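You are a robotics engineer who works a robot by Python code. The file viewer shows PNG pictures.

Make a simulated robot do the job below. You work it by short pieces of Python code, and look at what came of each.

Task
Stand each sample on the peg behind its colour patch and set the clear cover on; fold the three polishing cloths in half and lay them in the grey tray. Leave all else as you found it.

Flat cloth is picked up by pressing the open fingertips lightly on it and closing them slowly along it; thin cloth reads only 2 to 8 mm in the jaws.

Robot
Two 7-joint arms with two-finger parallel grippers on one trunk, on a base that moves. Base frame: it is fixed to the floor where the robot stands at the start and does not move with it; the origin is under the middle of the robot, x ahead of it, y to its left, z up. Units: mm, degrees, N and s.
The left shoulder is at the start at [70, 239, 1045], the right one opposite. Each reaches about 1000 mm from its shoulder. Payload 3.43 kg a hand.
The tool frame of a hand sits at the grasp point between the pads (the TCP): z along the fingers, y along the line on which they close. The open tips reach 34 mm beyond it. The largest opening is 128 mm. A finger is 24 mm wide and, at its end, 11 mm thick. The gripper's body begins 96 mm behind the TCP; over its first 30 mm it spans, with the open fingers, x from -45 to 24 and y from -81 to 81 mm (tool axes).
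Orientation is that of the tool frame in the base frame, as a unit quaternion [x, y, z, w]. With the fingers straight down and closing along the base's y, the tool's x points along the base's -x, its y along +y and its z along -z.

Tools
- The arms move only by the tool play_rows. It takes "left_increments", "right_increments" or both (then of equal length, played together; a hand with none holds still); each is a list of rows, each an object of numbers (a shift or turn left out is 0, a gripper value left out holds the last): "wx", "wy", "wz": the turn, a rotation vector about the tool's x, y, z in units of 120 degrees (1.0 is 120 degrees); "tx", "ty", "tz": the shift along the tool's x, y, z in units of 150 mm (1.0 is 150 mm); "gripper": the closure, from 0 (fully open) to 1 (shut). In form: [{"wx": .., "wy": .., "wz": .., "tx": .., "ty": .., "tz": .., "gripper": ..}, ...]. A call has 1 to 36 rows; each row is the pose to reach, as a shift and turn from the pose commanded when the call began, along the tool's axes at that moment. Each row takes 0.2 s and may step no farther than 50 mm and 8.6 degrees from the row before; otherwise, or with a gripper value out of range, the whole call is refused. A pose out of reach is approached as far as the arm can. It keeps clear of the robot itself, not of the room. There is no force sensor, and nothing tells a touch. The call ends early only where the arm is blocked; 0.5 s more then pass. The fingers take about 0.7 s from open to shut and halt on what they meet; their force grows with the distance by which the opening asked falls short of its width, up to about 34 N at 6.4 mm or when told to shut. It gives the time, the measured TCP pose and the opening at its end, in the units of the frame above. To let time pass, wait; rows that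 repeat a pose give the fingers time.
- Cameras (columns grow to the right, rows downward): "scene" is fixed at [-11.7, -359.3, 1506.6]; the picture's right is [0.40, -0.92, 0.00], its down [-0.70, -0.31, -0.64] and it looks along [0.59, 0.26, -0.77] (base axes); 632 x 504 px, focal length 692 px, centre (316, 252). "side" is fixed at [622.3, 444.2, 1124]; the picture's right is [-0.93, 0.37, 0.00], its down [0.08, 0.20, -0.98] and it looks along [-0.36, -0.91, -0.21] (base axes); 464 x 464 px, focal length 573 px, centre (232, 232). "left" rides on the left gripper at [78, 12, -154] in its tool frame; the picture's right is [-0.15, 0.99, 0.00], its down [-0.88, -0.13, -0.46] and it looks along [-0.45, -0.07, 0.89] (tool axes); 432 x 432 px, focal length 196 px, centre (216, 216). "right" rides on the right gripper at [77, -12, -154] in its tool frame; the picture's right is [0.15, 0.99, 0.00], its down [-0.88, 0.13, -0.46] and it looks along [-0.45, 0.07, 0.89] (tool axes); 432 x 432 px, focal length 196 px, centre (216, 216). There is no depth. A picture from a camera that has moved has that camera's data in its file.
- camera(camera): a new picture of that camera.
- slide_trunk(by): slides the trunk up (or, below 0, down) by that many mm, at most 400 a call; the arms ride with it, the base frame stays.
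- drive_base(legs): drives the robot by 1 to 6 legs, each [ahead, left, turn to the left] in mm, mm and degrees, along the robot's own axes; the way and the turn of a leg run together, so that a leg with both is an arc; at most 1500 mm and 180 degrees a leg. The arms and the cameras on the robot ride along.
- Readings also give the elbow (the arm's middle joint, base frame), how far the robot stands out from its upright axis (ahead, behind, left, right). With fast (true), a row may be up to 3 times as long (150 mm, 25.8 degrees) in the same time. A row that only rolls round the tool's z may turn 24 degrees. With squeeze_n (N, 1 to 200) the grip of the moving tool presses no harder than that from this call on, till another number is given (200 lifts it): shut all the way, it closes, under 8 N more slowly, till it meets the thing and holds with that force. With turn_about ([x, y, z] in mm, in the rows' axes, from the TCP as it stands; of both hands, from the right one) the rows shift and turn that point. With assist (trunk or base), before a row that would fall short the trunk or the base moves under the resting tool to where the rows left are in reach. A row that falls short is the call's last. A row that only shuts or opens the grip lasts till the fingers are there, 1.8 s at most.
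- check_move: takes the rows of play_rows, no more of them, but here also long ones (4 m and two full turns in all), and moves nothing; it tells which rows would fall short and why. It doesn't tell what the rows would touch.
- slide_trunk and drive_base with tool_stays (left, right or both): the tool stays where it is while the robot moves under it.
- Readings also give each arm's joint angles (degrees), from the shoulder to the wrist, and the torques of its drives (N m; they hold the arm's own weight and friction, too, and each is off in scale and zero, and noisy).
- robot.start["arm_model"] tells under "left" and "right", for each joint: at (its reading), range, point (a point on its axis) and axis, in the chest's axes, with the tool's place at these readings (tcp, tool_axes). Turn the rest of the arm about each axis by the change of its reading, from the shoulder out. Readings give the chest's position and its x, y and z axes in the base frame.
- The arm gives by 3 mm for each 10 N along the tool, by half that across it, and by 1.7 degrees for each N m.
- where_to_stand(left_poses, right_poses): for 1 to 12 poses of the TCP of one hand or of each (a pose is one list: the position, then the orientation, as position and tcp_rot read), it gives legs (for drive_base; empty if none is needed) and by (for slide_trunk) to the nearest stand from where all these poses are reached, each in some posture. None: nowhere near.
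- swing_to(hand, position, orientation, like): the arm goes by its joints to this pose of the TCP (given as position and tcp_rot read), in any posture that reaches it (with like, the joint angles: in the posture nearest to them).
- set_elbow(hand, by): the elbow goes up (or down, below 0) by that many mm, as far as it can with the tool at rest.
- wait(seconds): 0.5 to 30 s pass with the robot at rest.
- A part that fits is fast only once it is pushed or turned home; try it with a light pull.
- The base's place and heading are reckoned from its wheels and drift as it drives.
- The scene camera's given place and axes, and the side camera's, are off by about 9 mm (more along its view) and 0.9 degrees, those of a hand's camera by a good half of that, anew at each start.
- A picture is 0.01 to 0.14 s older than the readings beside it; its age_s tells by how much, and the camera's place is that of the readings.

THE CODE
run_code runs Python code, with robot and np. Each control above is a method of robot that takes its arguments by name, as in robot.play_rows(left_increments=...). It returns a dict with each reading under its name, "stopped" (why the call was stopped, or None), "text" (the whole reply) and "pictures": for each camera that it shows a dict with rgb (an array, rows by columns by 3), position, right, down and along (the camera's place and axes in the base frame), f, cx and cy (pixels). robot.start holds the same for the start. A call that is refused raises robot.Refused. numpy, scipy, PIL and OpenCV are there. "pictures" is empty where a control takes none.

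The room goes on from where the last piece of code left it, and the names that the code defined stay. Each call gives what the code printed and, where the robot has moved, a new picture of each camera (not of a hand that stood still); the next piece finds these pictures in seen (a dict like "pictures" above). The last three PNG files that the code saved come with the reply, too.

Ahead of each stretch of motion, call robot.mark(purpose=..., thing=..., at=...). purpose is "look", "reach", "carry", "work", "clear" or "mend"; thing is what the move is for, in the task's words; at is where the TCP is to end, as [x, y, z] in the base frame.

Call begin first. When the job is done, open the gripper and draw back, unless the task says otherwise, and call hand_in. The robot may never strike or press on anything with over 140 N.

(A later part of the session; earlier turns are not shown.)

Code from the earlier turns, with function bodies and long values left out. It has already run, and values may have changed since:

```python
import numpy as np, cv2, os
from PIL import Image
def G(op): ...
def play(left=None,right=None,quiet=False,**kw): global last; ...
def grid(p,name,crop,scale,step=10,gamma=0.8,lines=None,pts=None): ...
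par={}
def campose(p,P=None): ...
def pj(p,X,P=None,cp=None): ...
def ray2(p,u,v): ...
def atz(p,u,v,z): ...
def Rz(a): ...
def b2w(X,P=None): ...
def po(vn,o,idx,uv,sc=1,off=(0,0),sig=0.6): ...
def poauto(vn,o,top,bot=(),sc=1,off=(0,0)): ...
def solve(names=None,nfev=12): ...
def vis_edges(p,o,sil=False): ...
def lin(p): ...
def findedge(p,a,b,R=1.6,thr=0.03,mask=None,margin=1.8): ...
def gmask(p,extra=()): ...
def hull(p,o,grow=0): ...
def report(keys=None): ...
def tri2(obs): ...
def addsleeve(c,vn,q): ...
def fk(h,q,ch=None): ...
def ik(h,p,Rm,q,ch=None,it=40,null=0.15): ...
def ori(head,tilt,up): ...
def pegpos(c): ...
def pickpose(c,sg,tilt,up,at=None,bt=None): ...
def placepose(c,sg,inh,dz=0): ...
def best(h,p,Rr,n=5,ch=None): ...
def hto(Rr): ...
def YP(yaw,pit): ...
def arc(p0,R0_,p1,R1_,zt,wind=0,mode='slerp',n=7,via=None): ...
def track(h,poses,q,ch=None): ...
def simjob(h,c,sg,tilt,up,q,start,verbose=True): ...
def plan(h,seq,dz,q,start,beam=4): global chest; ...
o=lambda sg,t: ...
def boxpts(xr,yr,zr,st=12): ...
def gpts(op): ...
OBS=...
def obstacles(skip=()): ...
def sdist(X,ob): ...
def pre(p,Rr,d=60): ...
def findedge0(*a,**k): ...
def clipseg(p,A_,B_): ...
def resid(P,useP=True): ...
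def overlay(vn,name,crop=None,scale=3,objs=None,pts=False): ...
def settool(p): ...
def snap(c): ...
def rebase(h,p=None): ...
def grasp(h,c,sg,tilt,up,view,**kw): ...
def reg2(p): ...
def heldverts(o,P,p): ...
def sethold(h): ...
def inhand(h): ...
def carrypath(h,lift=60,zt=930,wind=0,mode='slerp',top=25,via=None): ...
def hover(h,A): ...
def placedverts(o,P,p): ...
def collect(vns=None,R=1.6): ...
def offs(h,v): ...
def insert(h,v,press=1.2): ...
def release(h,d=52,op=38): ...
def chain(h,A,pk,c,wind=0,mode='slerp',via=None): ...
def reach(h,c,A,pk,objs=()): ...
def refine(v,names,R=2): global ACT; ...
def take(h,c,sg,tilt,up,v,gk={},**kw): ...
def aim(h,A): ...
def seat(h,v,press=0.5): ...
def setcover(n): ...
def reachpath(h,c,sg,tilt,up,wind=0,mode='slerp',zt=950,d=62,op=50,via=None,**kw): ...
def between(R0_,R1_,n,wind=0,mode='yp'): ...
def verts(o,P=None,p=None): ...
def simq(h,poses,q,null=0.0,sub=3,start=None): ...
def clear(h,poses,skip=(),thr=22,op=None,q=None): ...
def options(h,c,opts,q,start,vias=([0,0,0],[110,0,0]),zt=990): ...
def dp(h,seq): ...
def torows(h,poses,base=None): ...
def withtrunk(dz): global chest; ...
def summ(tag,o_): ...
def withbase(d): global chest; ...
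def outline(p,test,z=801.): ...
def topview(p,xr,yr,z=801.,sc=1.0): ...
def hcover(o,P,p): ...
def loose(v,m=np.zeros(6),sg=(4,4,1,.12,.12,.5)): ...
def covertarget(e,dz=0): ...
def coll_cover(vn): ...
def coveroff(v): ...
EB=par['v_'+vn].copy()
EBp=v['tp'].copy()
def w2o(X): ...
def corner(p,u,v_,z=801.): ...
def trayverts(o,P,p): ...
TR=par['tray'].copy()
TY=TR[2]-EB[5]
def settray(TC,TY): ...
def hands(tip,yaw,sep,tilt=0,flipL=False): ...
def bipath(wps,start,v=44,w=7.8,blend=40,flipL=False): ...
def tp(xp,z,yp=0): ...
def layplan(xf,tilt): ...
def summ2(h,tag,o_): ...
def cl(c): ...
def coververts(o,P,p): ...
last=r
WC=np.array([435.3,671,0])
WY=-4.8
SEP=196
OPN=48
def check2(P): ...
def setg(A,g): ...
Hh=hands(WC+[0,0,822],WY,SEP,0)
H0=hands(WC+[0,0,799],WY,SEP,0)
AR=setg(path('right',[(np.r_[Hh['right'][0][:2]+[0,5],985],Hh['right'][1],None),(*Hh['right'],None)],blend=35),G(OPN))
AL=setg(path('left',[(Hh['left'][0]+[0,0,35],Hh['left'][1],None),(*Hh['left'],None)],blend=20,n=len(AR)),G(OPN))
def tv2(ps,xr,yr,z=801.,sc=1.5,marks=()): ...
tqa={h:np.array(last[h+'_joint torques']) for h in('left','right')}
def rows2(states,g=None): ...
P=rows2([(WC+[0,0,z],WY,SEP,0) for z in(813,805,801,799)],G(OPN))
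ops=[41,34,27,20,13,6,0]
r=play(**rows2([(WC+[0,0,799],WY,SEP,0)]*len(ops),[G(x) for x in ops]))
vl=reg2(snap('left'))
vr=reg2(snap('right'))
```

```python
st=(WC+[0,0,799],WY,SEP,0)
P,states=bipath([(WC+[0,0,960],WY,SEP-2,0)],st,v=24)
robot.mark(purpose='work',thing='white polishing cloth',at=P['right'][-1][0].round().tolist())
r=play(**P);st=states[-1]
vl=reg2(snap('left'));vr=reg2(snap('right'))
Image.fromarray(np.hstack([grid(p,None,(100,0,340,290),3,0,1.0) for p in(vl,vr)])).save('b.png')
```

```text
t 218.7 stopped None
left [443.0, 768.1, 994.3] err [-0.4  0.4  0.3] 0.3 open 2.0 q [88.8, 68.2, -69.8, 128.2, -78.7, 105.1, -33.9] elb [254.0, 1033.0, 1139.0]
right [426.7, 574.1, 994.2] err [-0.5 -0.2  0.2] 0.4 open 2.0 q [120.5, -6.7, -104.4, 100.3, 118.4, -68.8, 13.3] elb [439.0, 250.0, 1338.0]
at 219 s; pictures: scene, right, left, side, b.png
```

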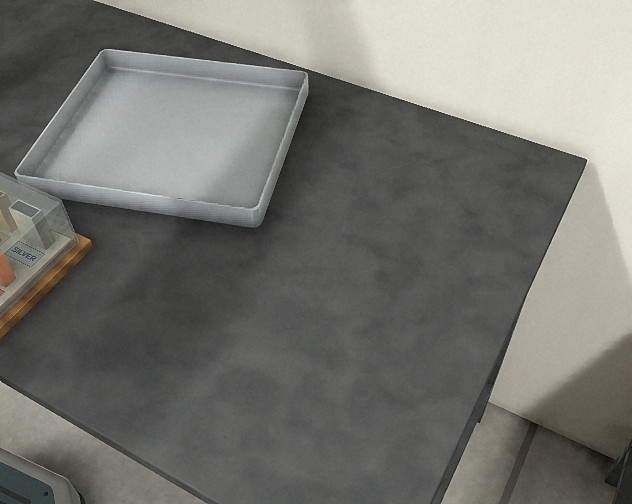

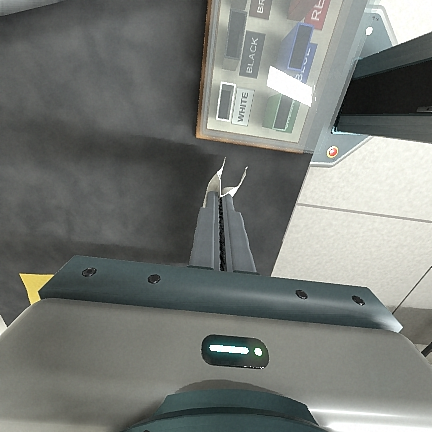

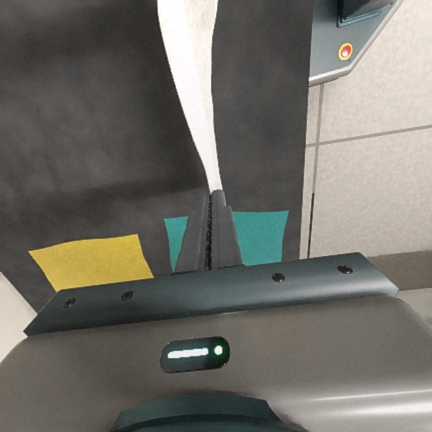

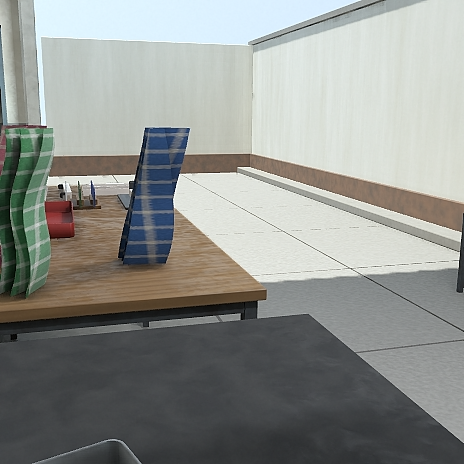

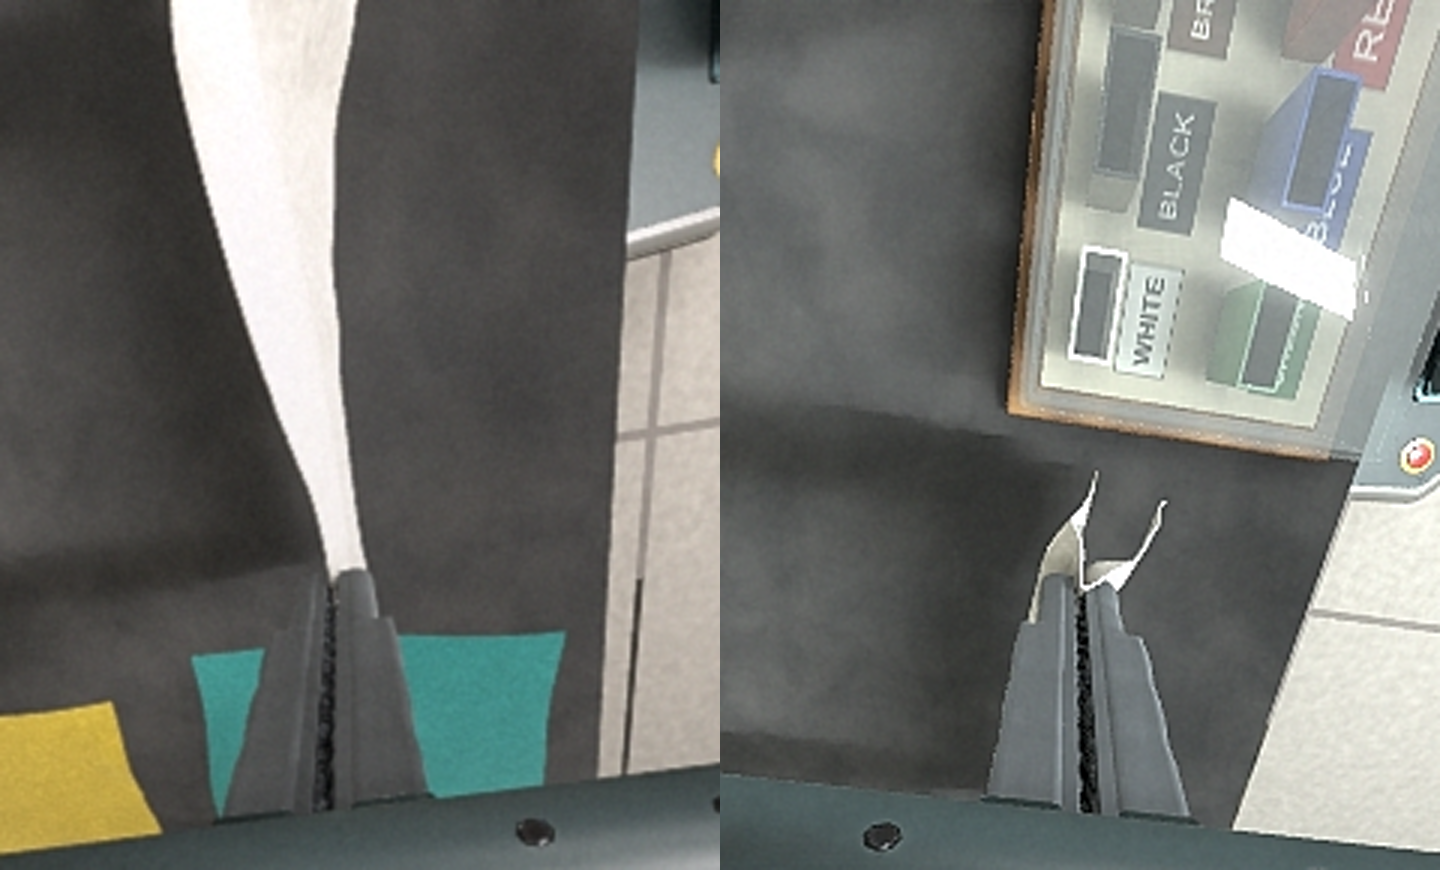

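```python
print([atz(vl,u,v_,856).round() for u,v_ in((157,3),(218,3),(173,100),(211,100))],[atz(vr,u,v_,854).round() for u,v_ in((225,157),(248,167))])
SP=SEP-2
P,states=bipath([(np.array([560,600,975.]),WY+4,SP,0),(tp(72,975),TY,SP,8),(tp(72,922),TY,SP,12)],st,v=40,blend=45)
for h in P: clear(h,setg(P[h],1.0))
CL=[np.r_[boxpts((-35,35),(-128,128),(-110,0),15)]@Rz(x[1]).T+x[0] for x in states]
print({k:round(min(sdist(X,OBS[k]) for X in CL)) for k in OBS})
end=[(tp(5,895),TY,SP,15),(tp(-98,813),TY,SP,22)]
P2,_=bipath(end,states[-1],v=25)
assert check2({h:P[h]+P2[h] for h in P})
robot.mark(purpose='carry',thing='white polishing cloth',at=P2['right'][-1][0].round().tolist())
r=play(**P);st=states[-1]
vl=reg2(snap('left'));vr=reg2(snap('right'));vs=reg2(snap('scene'));vd=reg2(snap('side'))
grid(vs,'a.png',(0,0,330,240),4,20)
Image.fromarray(np.hstack([grid(p,None,(100,0,340,290),3,0,1.0) for p in(vl,vr)])).save('b.png')
```

```text
[array([456., 569., 856.]), array([391., 584., 856.]), array([470., 659., 856.]), array([421., 671., 856.])] [array([418., 545., 854.]), array([381., 558., 854.])]
clearances 18 rows {} end q [  92.   -5.  -84.   61. -103.   94.  -13.] elbow [ 493.  581. 1149.] ik err 0.0
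clearances 18 rows {} end q [ 107.   39. -113.   78.  101.  -71.  -65.] elbow [ 416.  -70. 1227.] ik err 0.0
{'wall': 105, 'cover': 1, 'knob': 159, 'rimF': 47, 'rimN': 106, 'rimL': 26, 'rimR': 47, 'floor': 9}
every row is in reach
t 224.6 stopped None
left [709.6, 302.1, 955.2] err [-0.8  0.4 -0.1] 0.4 open 2.0 q [95.8, -3.6, -89.9, 63.6, -97.0, 89.9, -11.1] elb [493.0, 589.0, 1173.0]
right [751.7, 112.3, 954.3] err [-0.3  0.1 -1. ] 0.5 open 2.0 q [108.1, 38.9, -112.6, 80.0, 100.2, -70.7, -63.1] elb [413.0, -77.0, 1228.0]
at 225 s; pictures: scene, right, left, side, a.png, b.png
```

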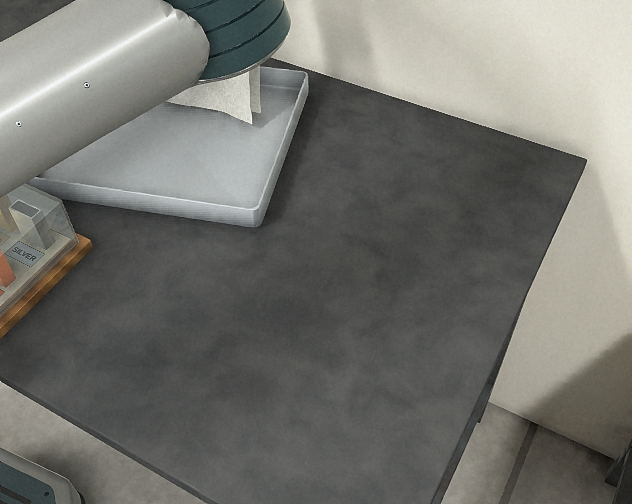

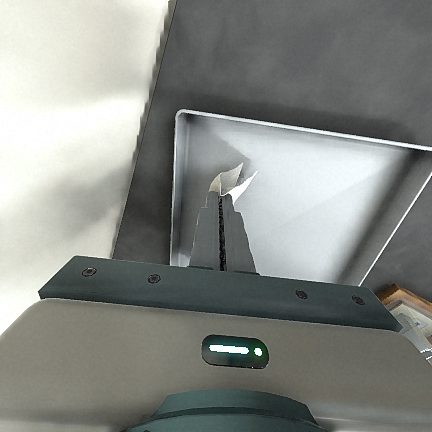

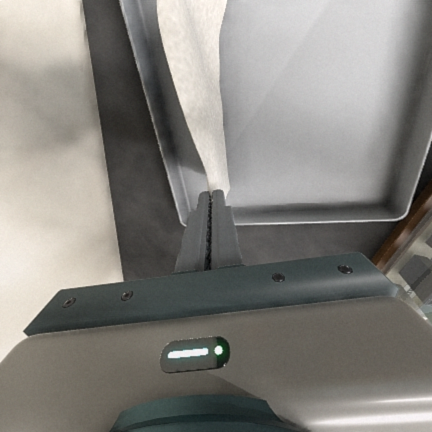

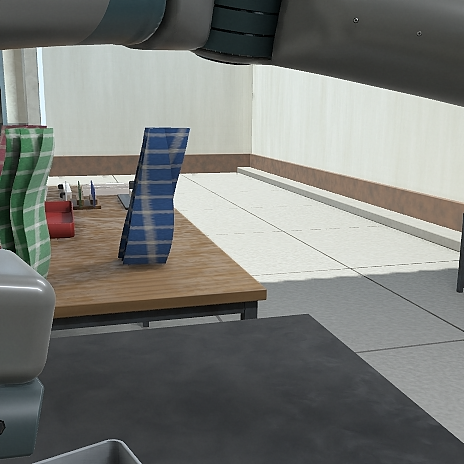

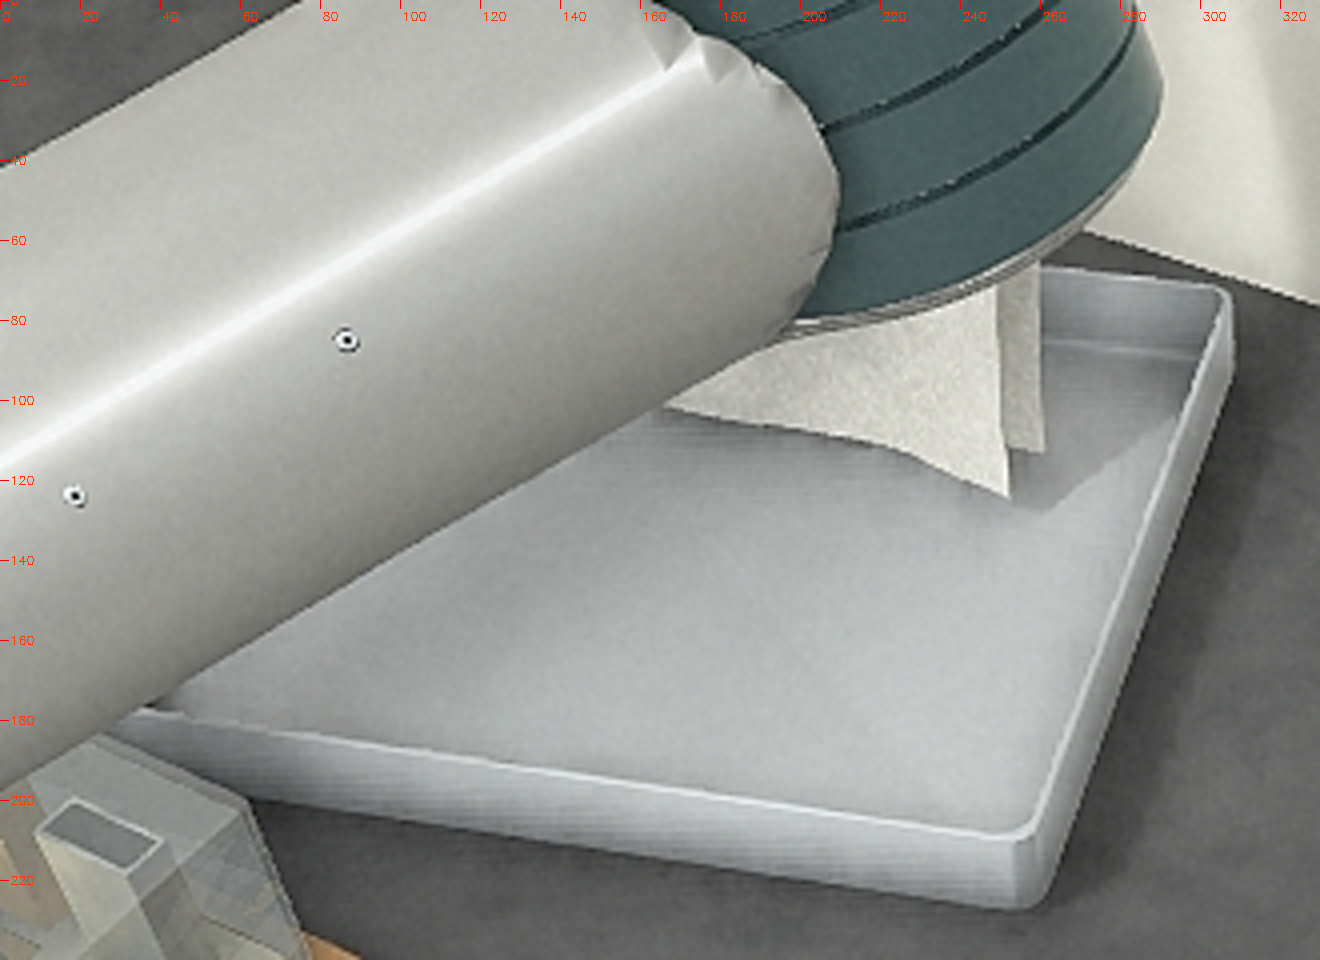

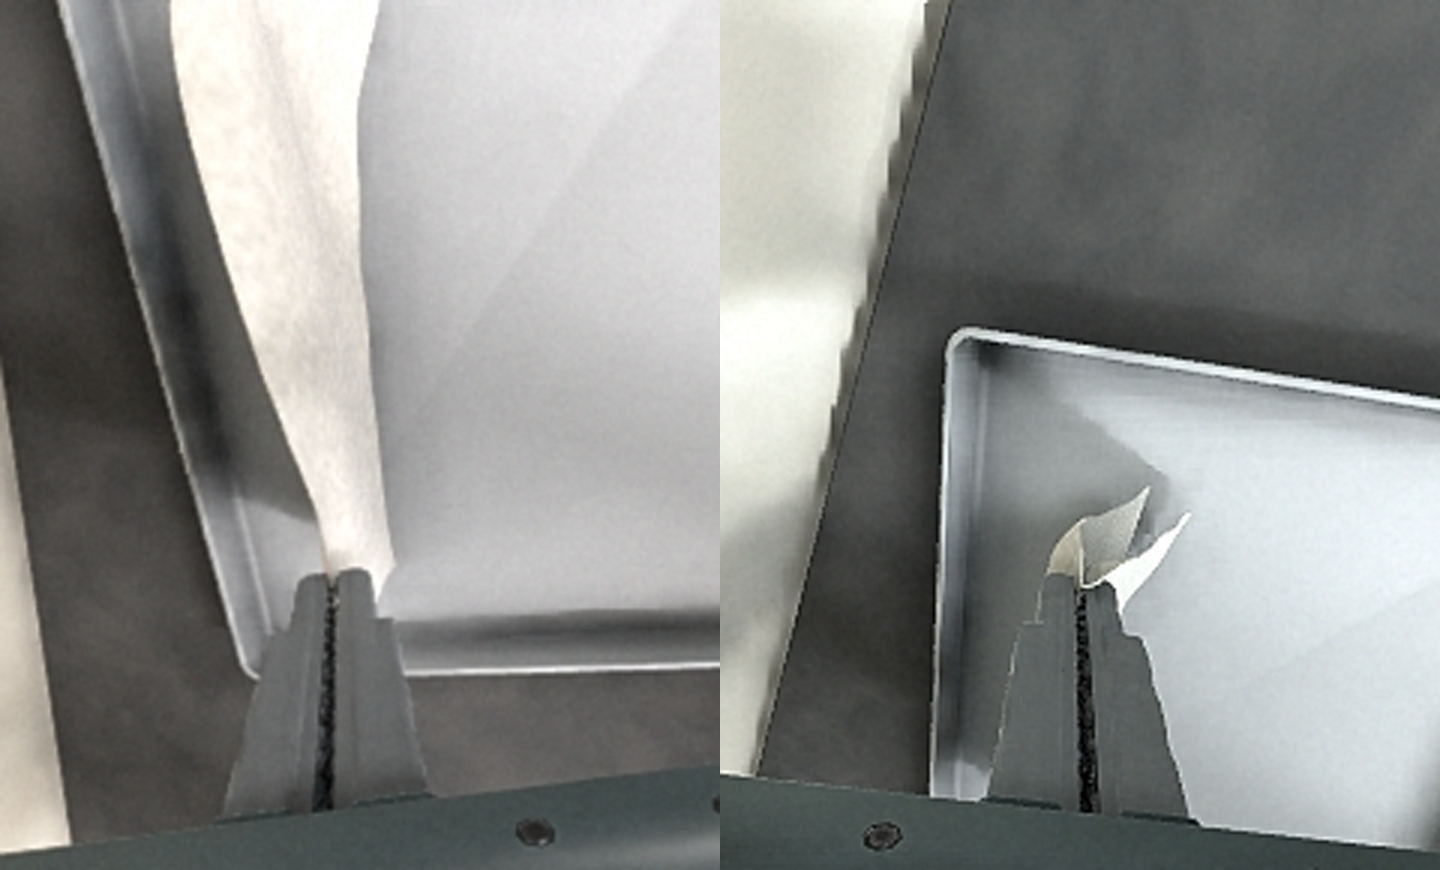

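```python
def o2w(X):
    X=np.asarray(X,float);return EBp+np.r_[EB[:2],0]+(X-EBp)@Rz(EB[5]).T
def toworld(v):
    par['v_'+v['id']]=np.r_[o2w(v['tp'])-v['tp'],0,0,EB[5]];return v
def w2t(X): return ((np.asarray(X)-[TR[0],TR[1],0])@Rz(TR[2])).round(1)
toworld(vr);toworld(vl)
for n,a,b_ in(('near',(252.5,124.5),(256.5,171)),('far',(261,113),(242.5,162.5))):
    X,res=tri2([(vs,*a),(vr,*b_)]);print(n,w2t(X),res)
print('near edge mid',[w2t(tri2([(vs,u,v_),(vl,a,b_)])[0]) for u,v_,a,b_ in((200,107,220,35),(170,102,221,85))])
print('far edge',[w2t(atz(vl,u,v_,820)) for u,v_ in((157,20),(173,100),(200,165))],'near',[w2t(atz(vl,u,v_,818)) for u,v_ in((226,2),(220,40),(222,110),(231,187))])
print('tips',w2t(o2w(st[0])))
```

```text
near [  37.8 -115.1  816.2] [[-0.3, 0.0], [0.0, -0.2]]
far [  60.3 -124.   822.2] [[0.2, 0.1], [-0.0, 0.3]]
near edge mid [array([ 46.1, -43.5, 841.5]), array([ 49.8,   2.4, 841.4])]
far edge [array([128.2, -89.1, 820. ]), array([130.5,  -9.2, 820. ]), array([110.6,  80.5, 820. ])] near [array([ 47.8, -86.2, 818. ]), array([ 58.8, -57.1, 818. ]), array([ 66.7,  13. , 818. ]), array([ 67.9, 120.3, 818. ])]
tips [ 72.   0. 922.]
at 225 s; pictures: none, as the robot has not moved
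```

```python
S_=[(tp(66,916),TY,SP,12),(tp(56,909),TY,SP,12),(tp(42,905),TY,SP,13),(tp(26,902),TY,SP,14),(tp(10,898),TY,SP,15),(tp(-4,892),TY,SP,16),(tp(-16,885),TY,SP,17)]
r=play(**rows2(S_));st=S_[-1]
vl=toworld(reg2(snap('left')));vr=toworld(reg2(snap('right')));vs=reg2(snap('scene'))
grid(vs,'a.png',(0,0,330,240),4,20)
Image.fromarray(np.hstack([grid(p,None,(100,0,340,290),3,0,1.0) for p in(vl,vr)])).save('b.png')
```

```text
t 226.7 stopped None
left [621.3, 283.1, 917.6] err [-0.4  0.9  0.1] 0.3 open 2.0 q [94.3, -1.7, -93.1, 85.4, -102.4, 89.9, 9.1] elb [495.0, 603.0, 1161.0]
right [662.9, 92.4, 916.7] err [-0.3 -0.3 -0.8] 0.5 open 2.0 q [110.3, 51.7, -116.6, 104.3, 88.6, -63.2, -49.3] elb [351.0, -150.0, 1216.0]
at 227 s; pictures: scene, right, left, side, a.png, b.png
```

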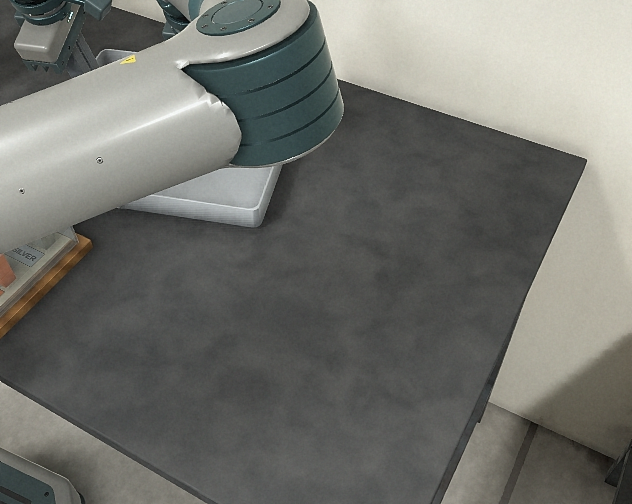

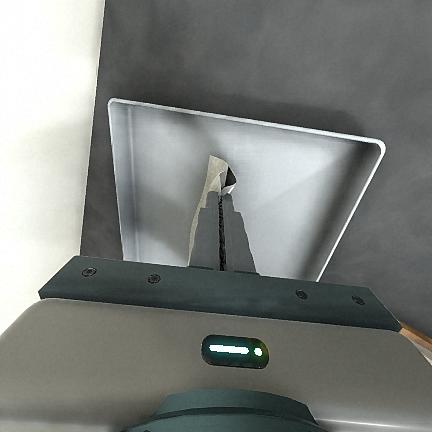

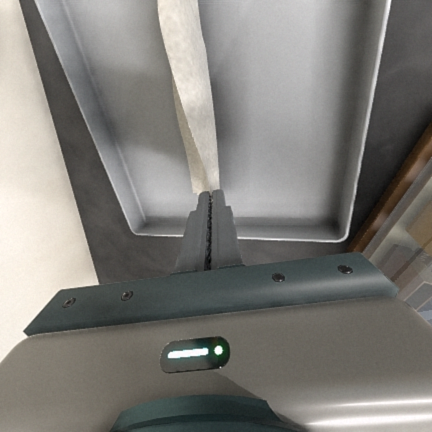

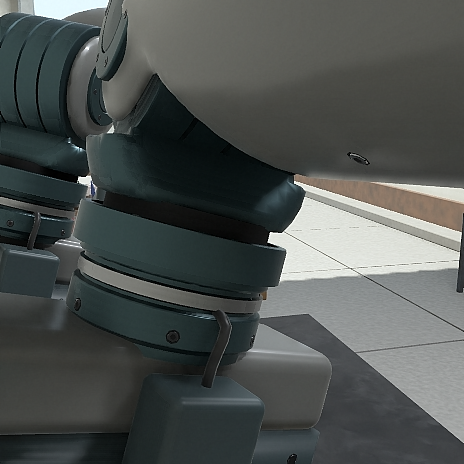

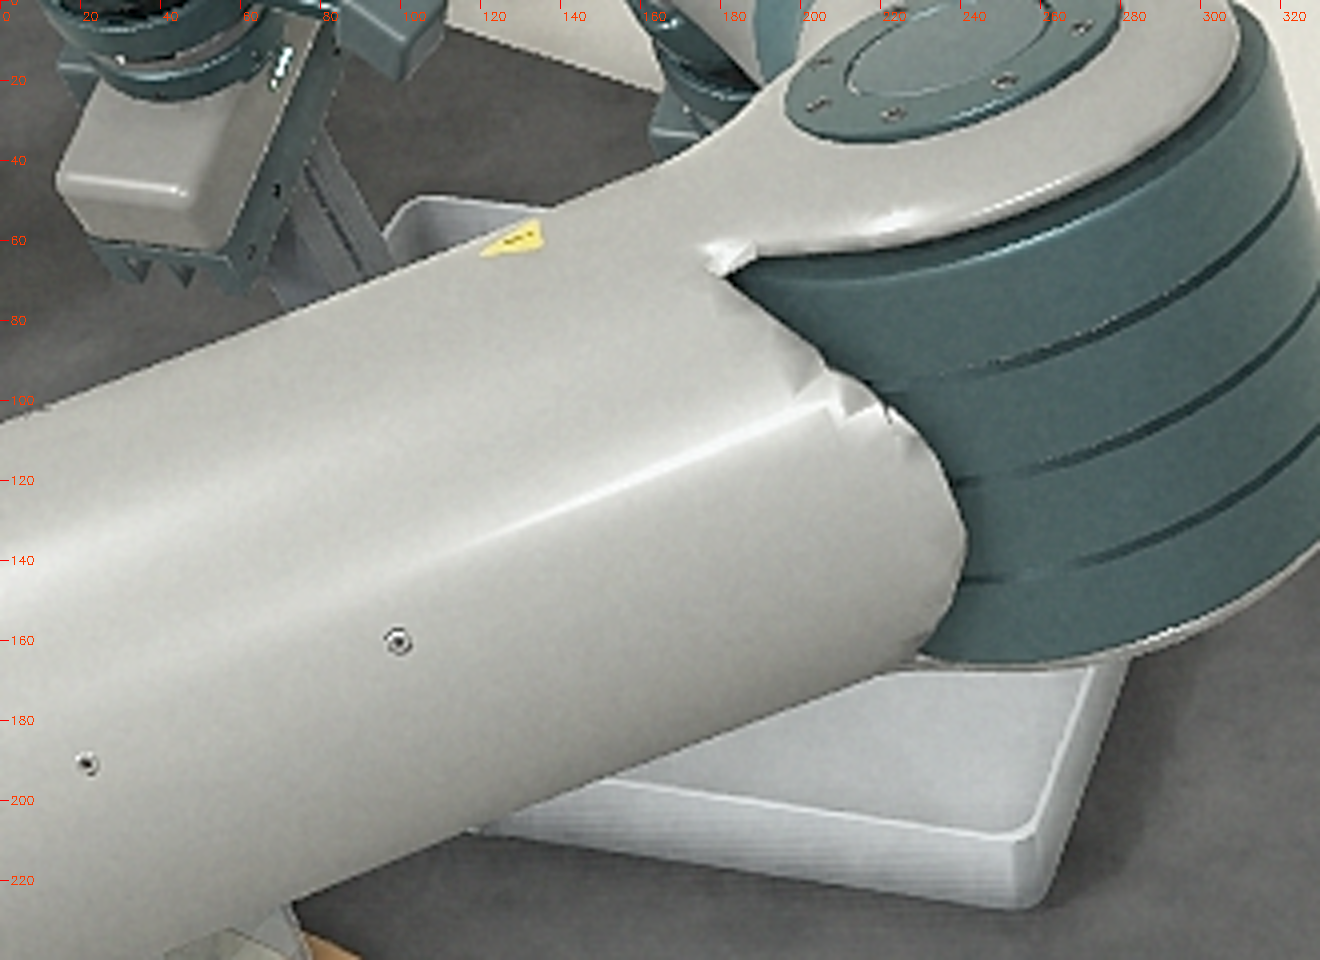

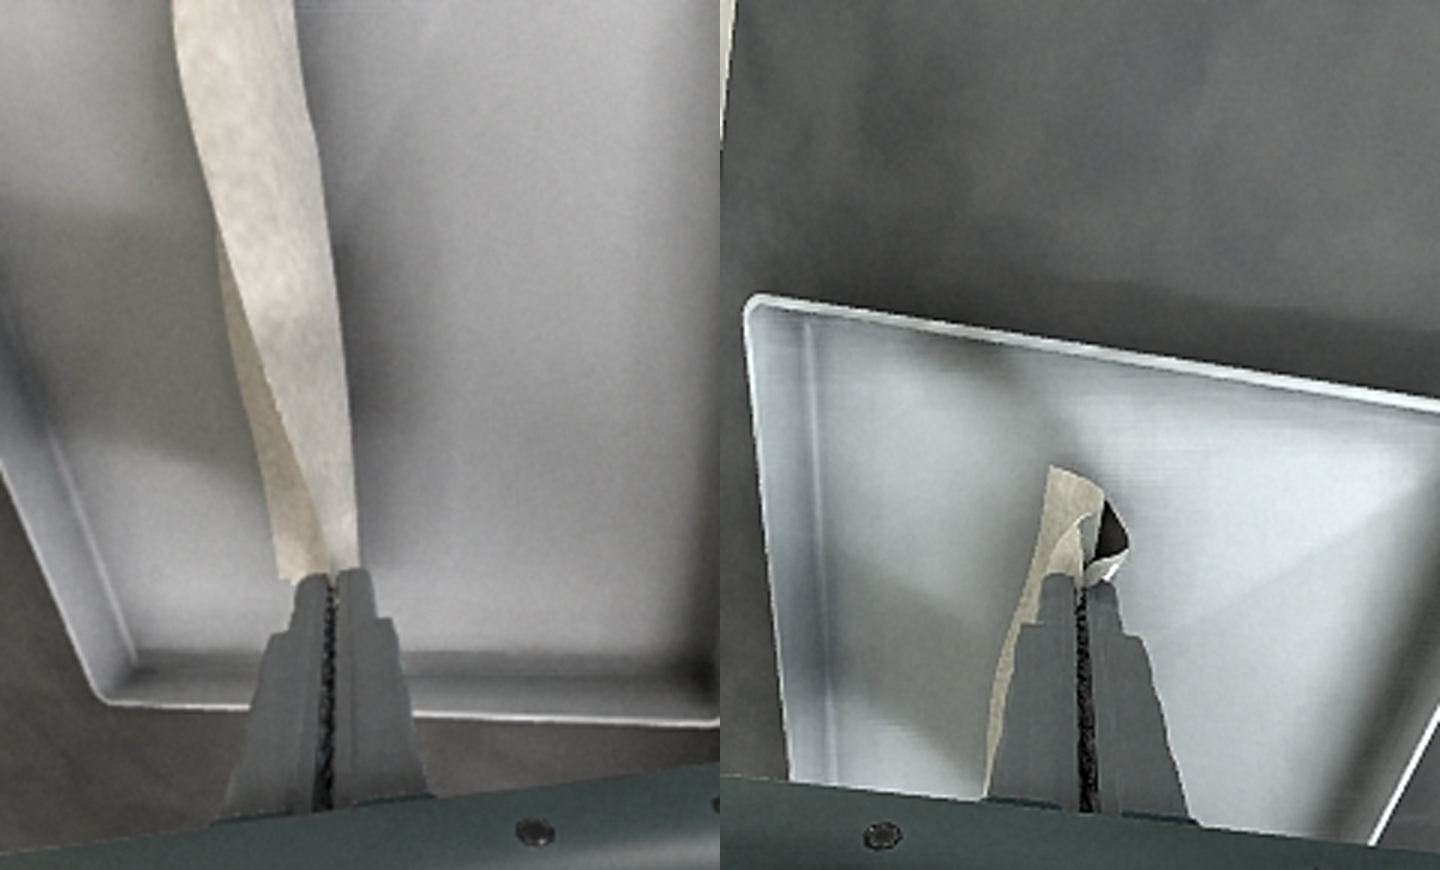

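```python
print([w2t(atz(vr,u,v_,804)) for u,v_ in((210,155),(190,250))],[w2t(atz(vl,u,v_,804)) for u,v_ in((158,10),(173,80),(193,192))])
P,states=bipath([(tp(-62,848),TY,SP,21),(tp(-96,814),TY,SP,24)],st,v=18)
for h in P: clear(h,setg(P[h],1.0),thr=30)
r=play(**P);st=states[-1]
vl=toworld(reg2(snap('left')));vr=toworld(reg2(snap('right')))
def trayview(p,z=805.,sc=1.7,m=200):
    xs=np.arange(m,-m,-1/sc);X,Y=np.meshgrid(xs,xs,indexing='ij');W=np.stack([X,Y,np.full_like(X,z)],-1)@Rz(TR[2]).T+[TR[0],TR[1],0]
    U=pj(p,W);o_,Rc=campose(p);U[(W-o_)@Rc[:,2]<5]=-99;im=p['rgb'].copy()
    im=cv2.remap(im,(U[...,0]-.5).astype(np.float32),(U[...,1]-.5).astype(np.float32),cv2.INTER_CUBIC)
    for x in range(-150,151,50):
        k=int((m-x)*sc);cv2.line(im,(0,k),(10,k),(255,0,0),1);cv2.putText(im,str(x),(12,k+4),0,.4,(255,60,0),1);cv2.line(im,(k,0),(k,10),(255,0,0),1);cv2.putText(im,str(x),(k-12,22),0,.4,(255,60,0),1)
    return im
Image.fromarray(np.hstack([trayview(vl),trayview(vr)])).save('a.png')
Image.fromarray(np.hstack([grid(p,None,(70,0,310,290),3,0,1.0) for p in(vl,vr)])).save('b.png')
```

```text
[array([  25. , -128.9,  804. ]), array([ 41.4,  44.1, 804. ])] [array([ 37.2, -89.2, 804. ]), array([ 37.3, -26.9, 804. ]), array([ 44.2, 117.7, 804. ])]
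clearances 8 rows {'body/cover': (4, 7), 'fing/floor': (7, 7), 'fing/table': (10, 7), 'body/s:gold': (20, 7), 'body/s:silver': (24, 7), 'fing/rimN': (27, 7)} end q [  90.   -6. -100.   98. -113.   91.   28.] elbow [ 494.  573. 1122.] ik err 0.0
clearances 8 rows {'fing/floor': (7, 7), 'fing/table': (10, 7), 'fing/rimN': (27, 7)} end q [ 105.   63. -121.  122.   65.  -56.  -34.] elbow [ 295. -201. 1170.] ik err 0.0
t 228.9 stopped None
left [539.3, 265.4, 844.3] err [-0.4  1.1 -0.8] 0.4 open 2.0 q [89.8, -5.6, -100.5, 99.1, -113.2, 91.2, 28.3] elb [493.0, 574.0, 1124.0]
right [580.8, 75.4, 844.2] err [-0.5  0.6 -0.9] 0.3 open 2.0 q [104.8, 62.8, -120.8, 122.9, 65.1, -56.6, -33.5] elb [293.0, -201.0, 1171.0]
at 229 s; pictures: scene, right, left, side, a.png, b.png
```

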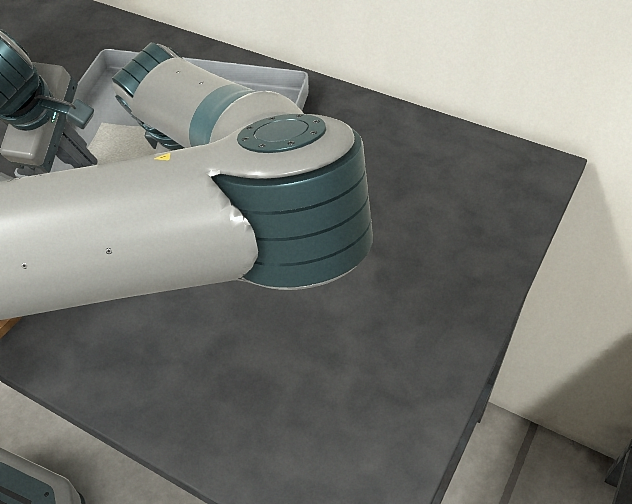

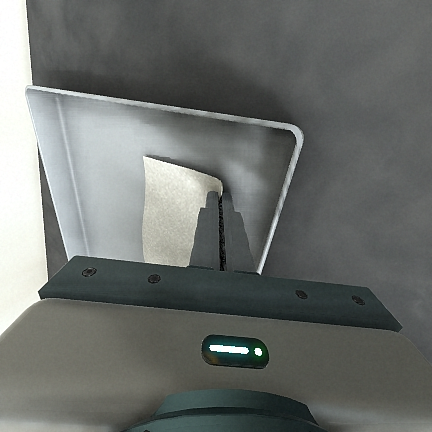

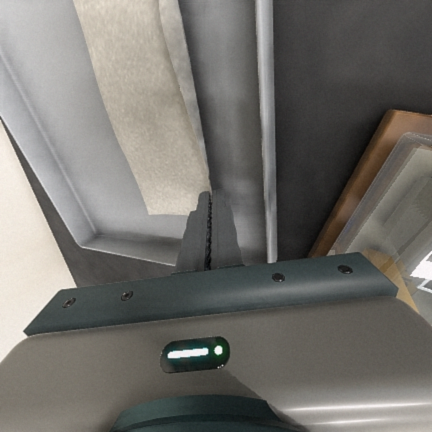

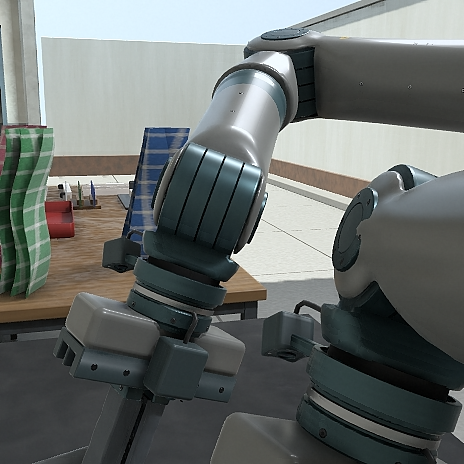

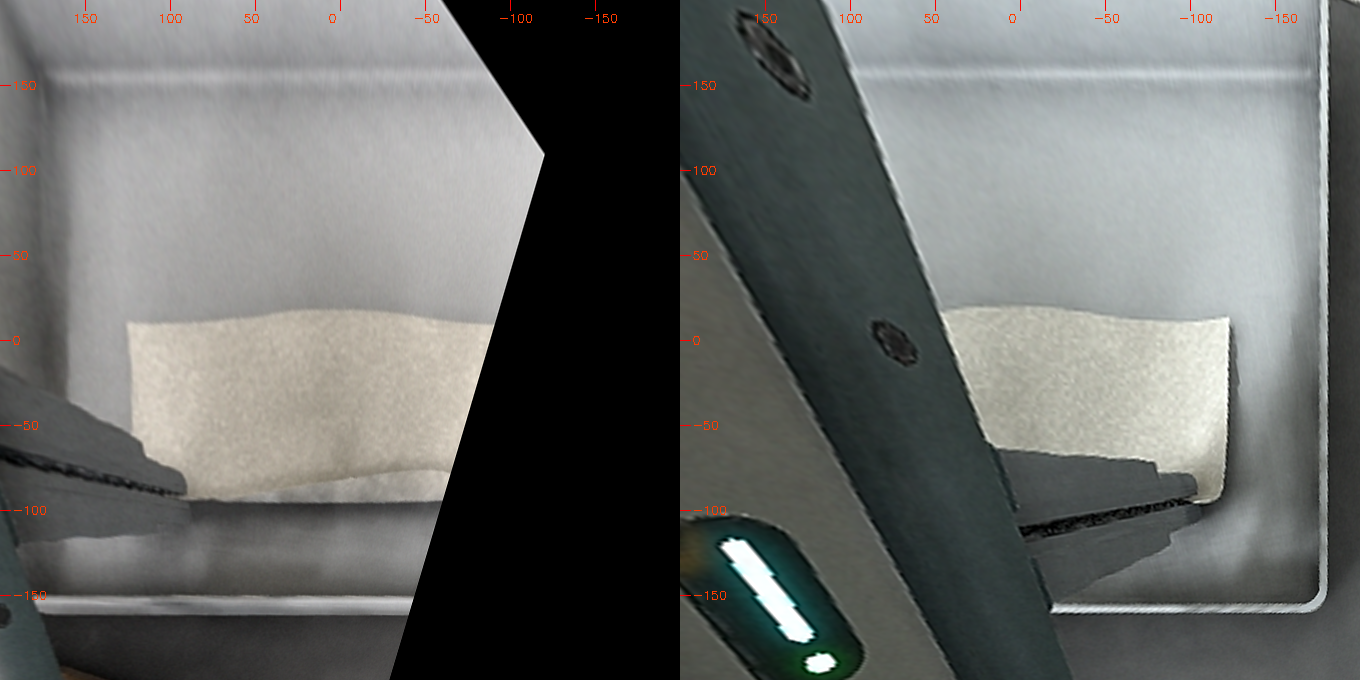

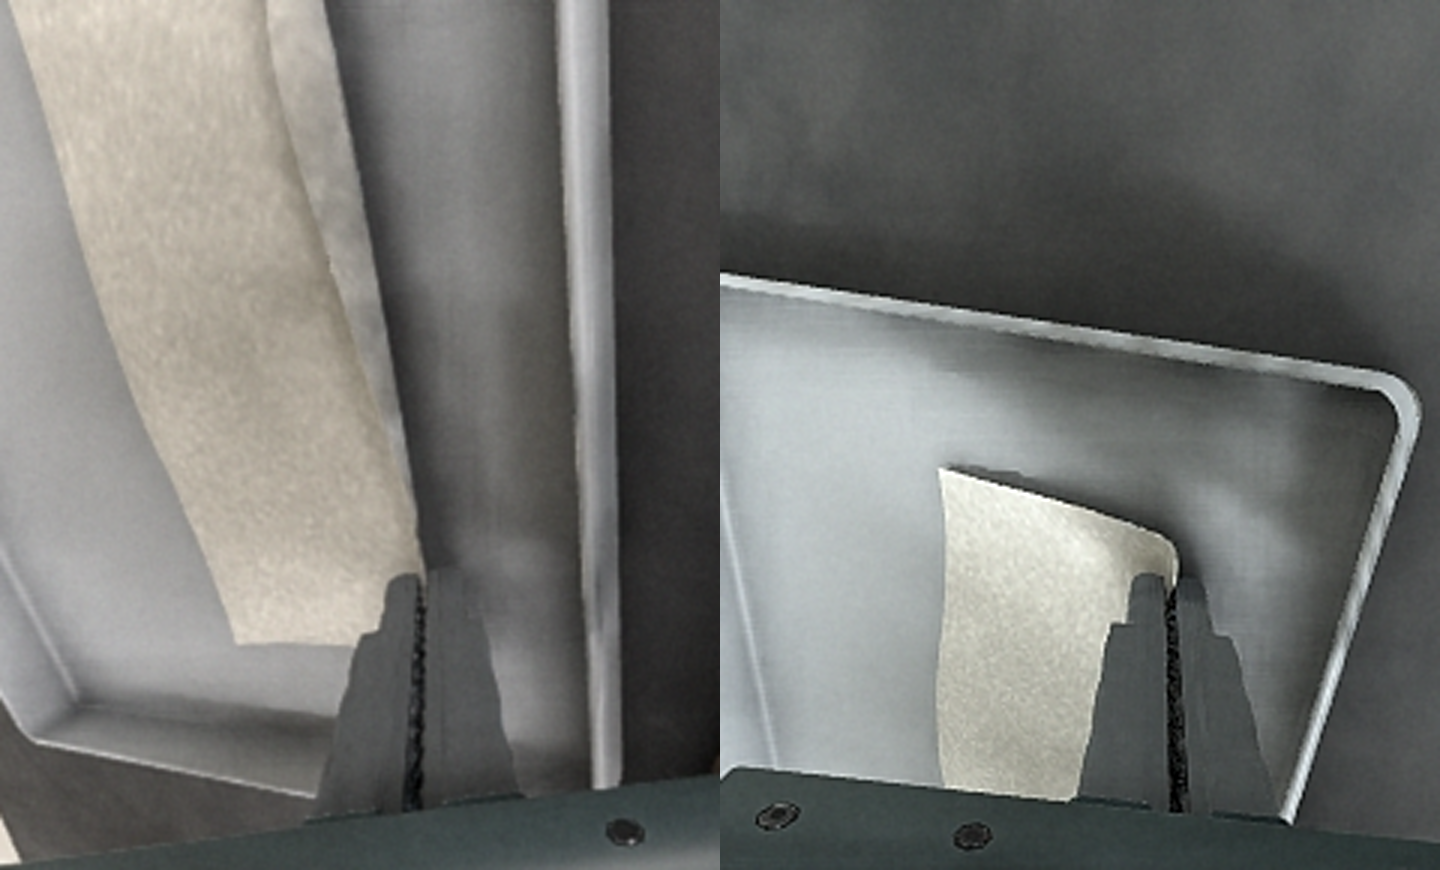

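```python
print(OBS)
sc=snap('scene');sd=snap('side');l=snap('left');r_=snap('right')
from PIL import Image
Image.fromarray(sc['rgb']).resize((1264,1008),Image.LANCZOS).save('sc.png')
Image.fromarray(np.hstack([l['rgb'],r_['rgb']])).resize((1728,864),Image.LANCZOS).save('lr.png')
Image.fromarray(sd['rgb']).resize((928,928),Image.LANCZOS).save('sd.png')
```

```text
{'wall': ([1005, 87, 1200], -5.3, [100, 2000, 900]), 'cover': (array([358.98354392, 358.89734494, 855.5       ]), np.float64(-5.2329964169569365), [79.5, 165, 40]), 'knob': (array([358.98354392, 358.89734494, 910.5       ]), 0, [15, 15, 17]), 'rimF': (array([820.160008  , 226.41317119, 819.5       ]), np.float64(12.358440625513376), [2, 179, 20]), 'rimN': (array([515.38974089, 159.63679601, 819.5       ]), np.float64(12.358440625513376), [2, 179, 20]), 'rimL': (array([629.89212314, 365.92350052, 819.5       ]), np.float64(12.358440625513376), [158, 2, 20]), 'rimR': (array([705.65762575,  20.12646668, 819.5       ]), np.float64(12.358440625513376), [158, 2, 20]), 'floor': (array([667.77487444, 193.0249836 , 801.3       ]), np.float64(12.358440625513376), [158, 179, 1.7])}
at 229 s; pictures: sc.png, lr.png, sd.png
```

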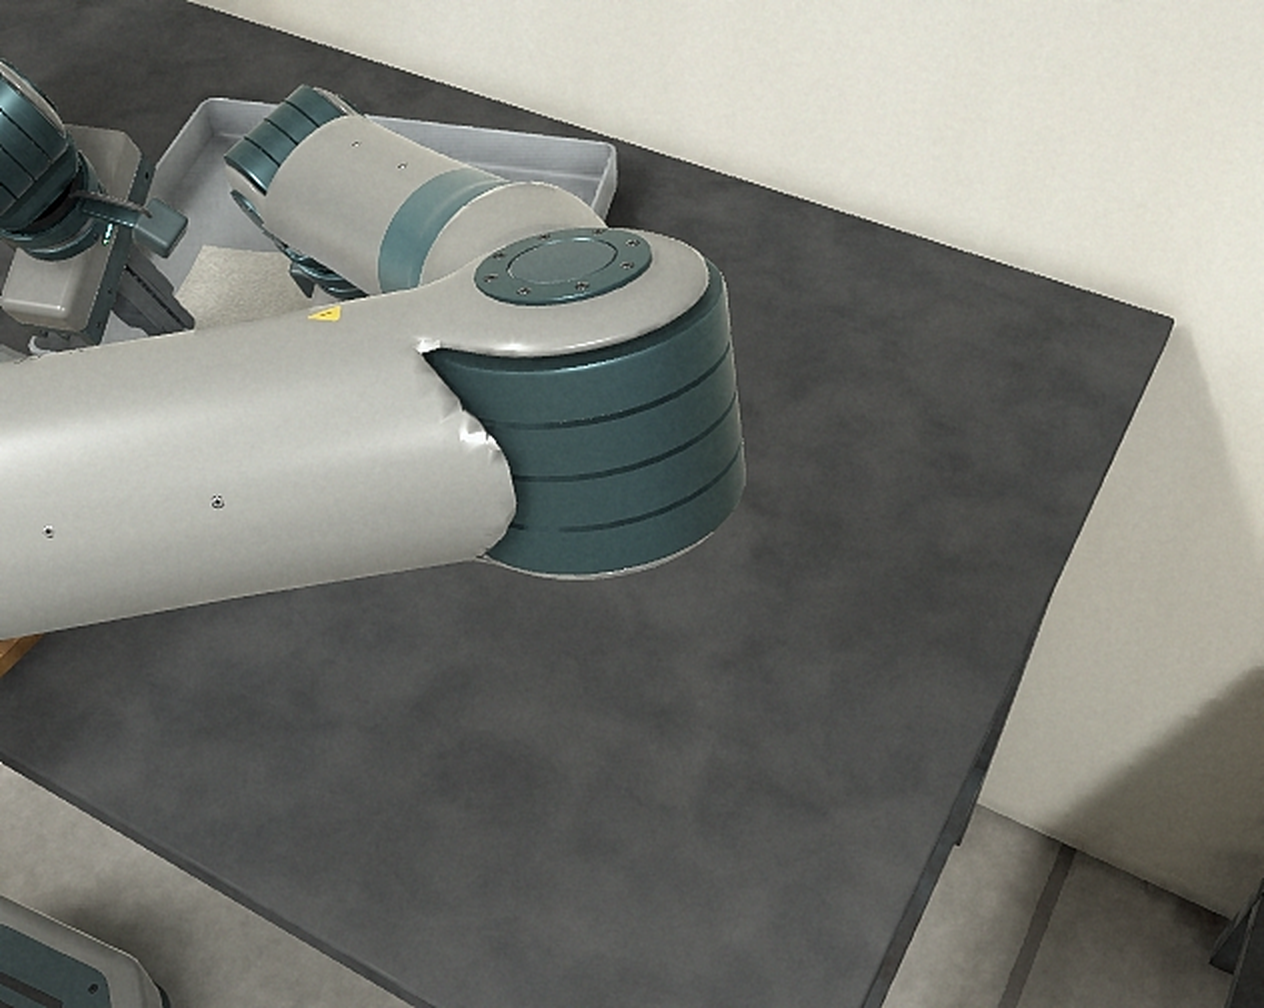

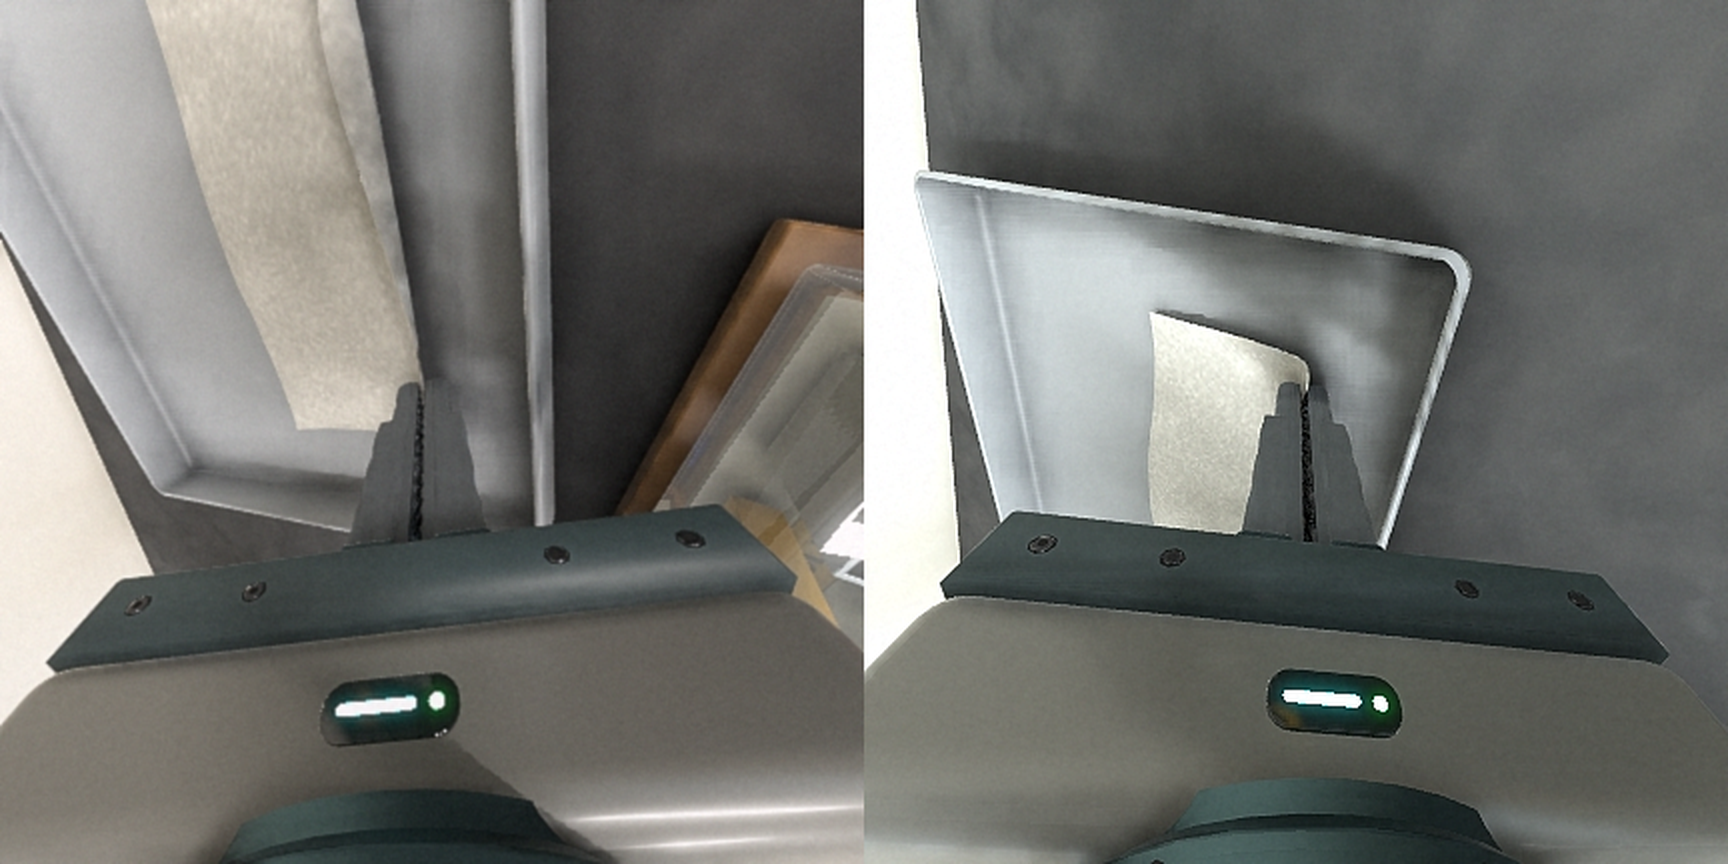

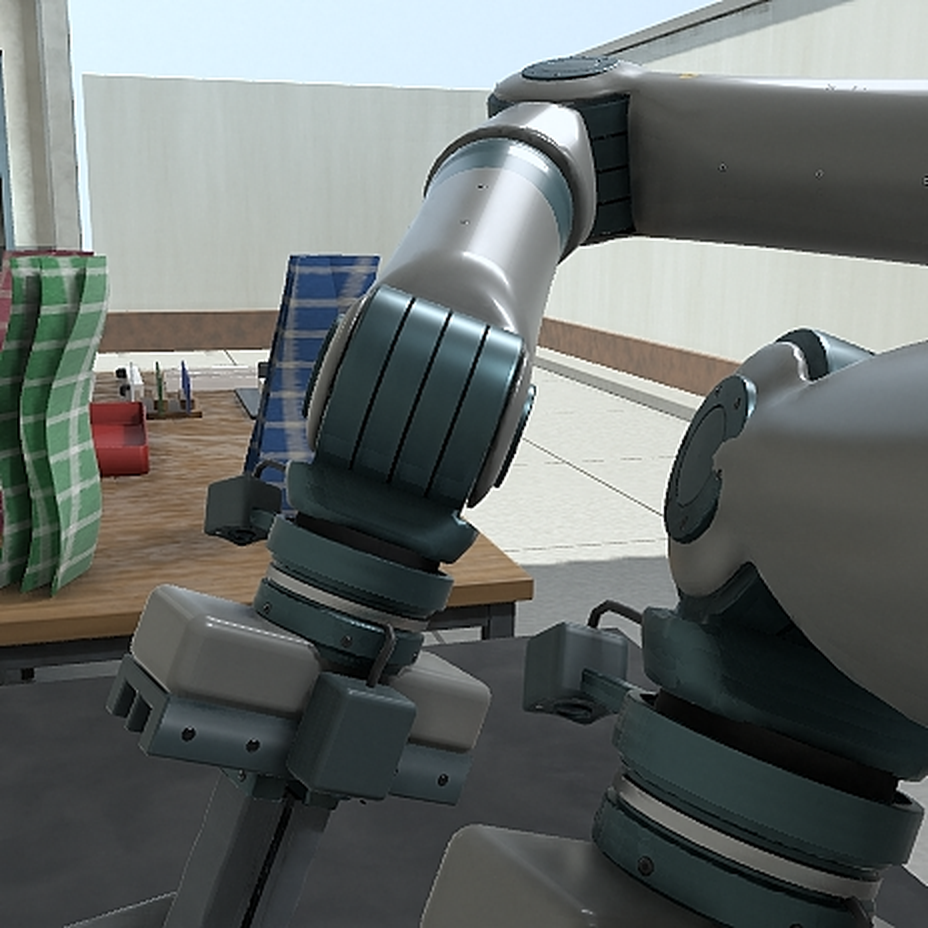

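```python
S1=[(tp(-96,815.5),TY,194,24),(tp(-96,817.5),TY,194,24),(tp(-97,820),TY,194,24),(tp(-99,825),TY,194,24)]
P=rows2(S1,[G(14),G(24),G(26),G(26)])
P2,S2=bipath([(tp(-102,850),TY,194,22),(tp(-95,975),6,196,4)],S1[-1],v=36)
n=len(S2)
gs=[G(26) if s[0][2]<850 else G(26+22*min(1,(s[0][2]-850)/100)) for s in S2]
P2=rows2(S2,gs)
for h in P: P[h]+=P2[h]
for h in P: clear(h,P[h],thr=25)
ok=check2(P)
```

```text
clearances 10 rows {'body/cover': (5, 0), 'fing/floor': (5, 0), 'fing/table': (9, 1), 'fing/rimN': (15, 3), 'body/s:gold': (21, 0), 'body/s:silver': (25, 0)} end q [ 98.  -2. -83.  84. -87.  98.   2.] elbow [ 492.  599. 1196.] ik err 0.0
clearances 10 rows {'fing/floor': (5, 0), 'fing/table': (9, 1), 'fing/rimN': (15, 3)} end q [ 121.   53. -115.  107.  104.  -83.  -47.] elbow [ 322. -160. 1261.] ik err 0.0
every row is in reach
at 229 s; pictures: scene, side
```

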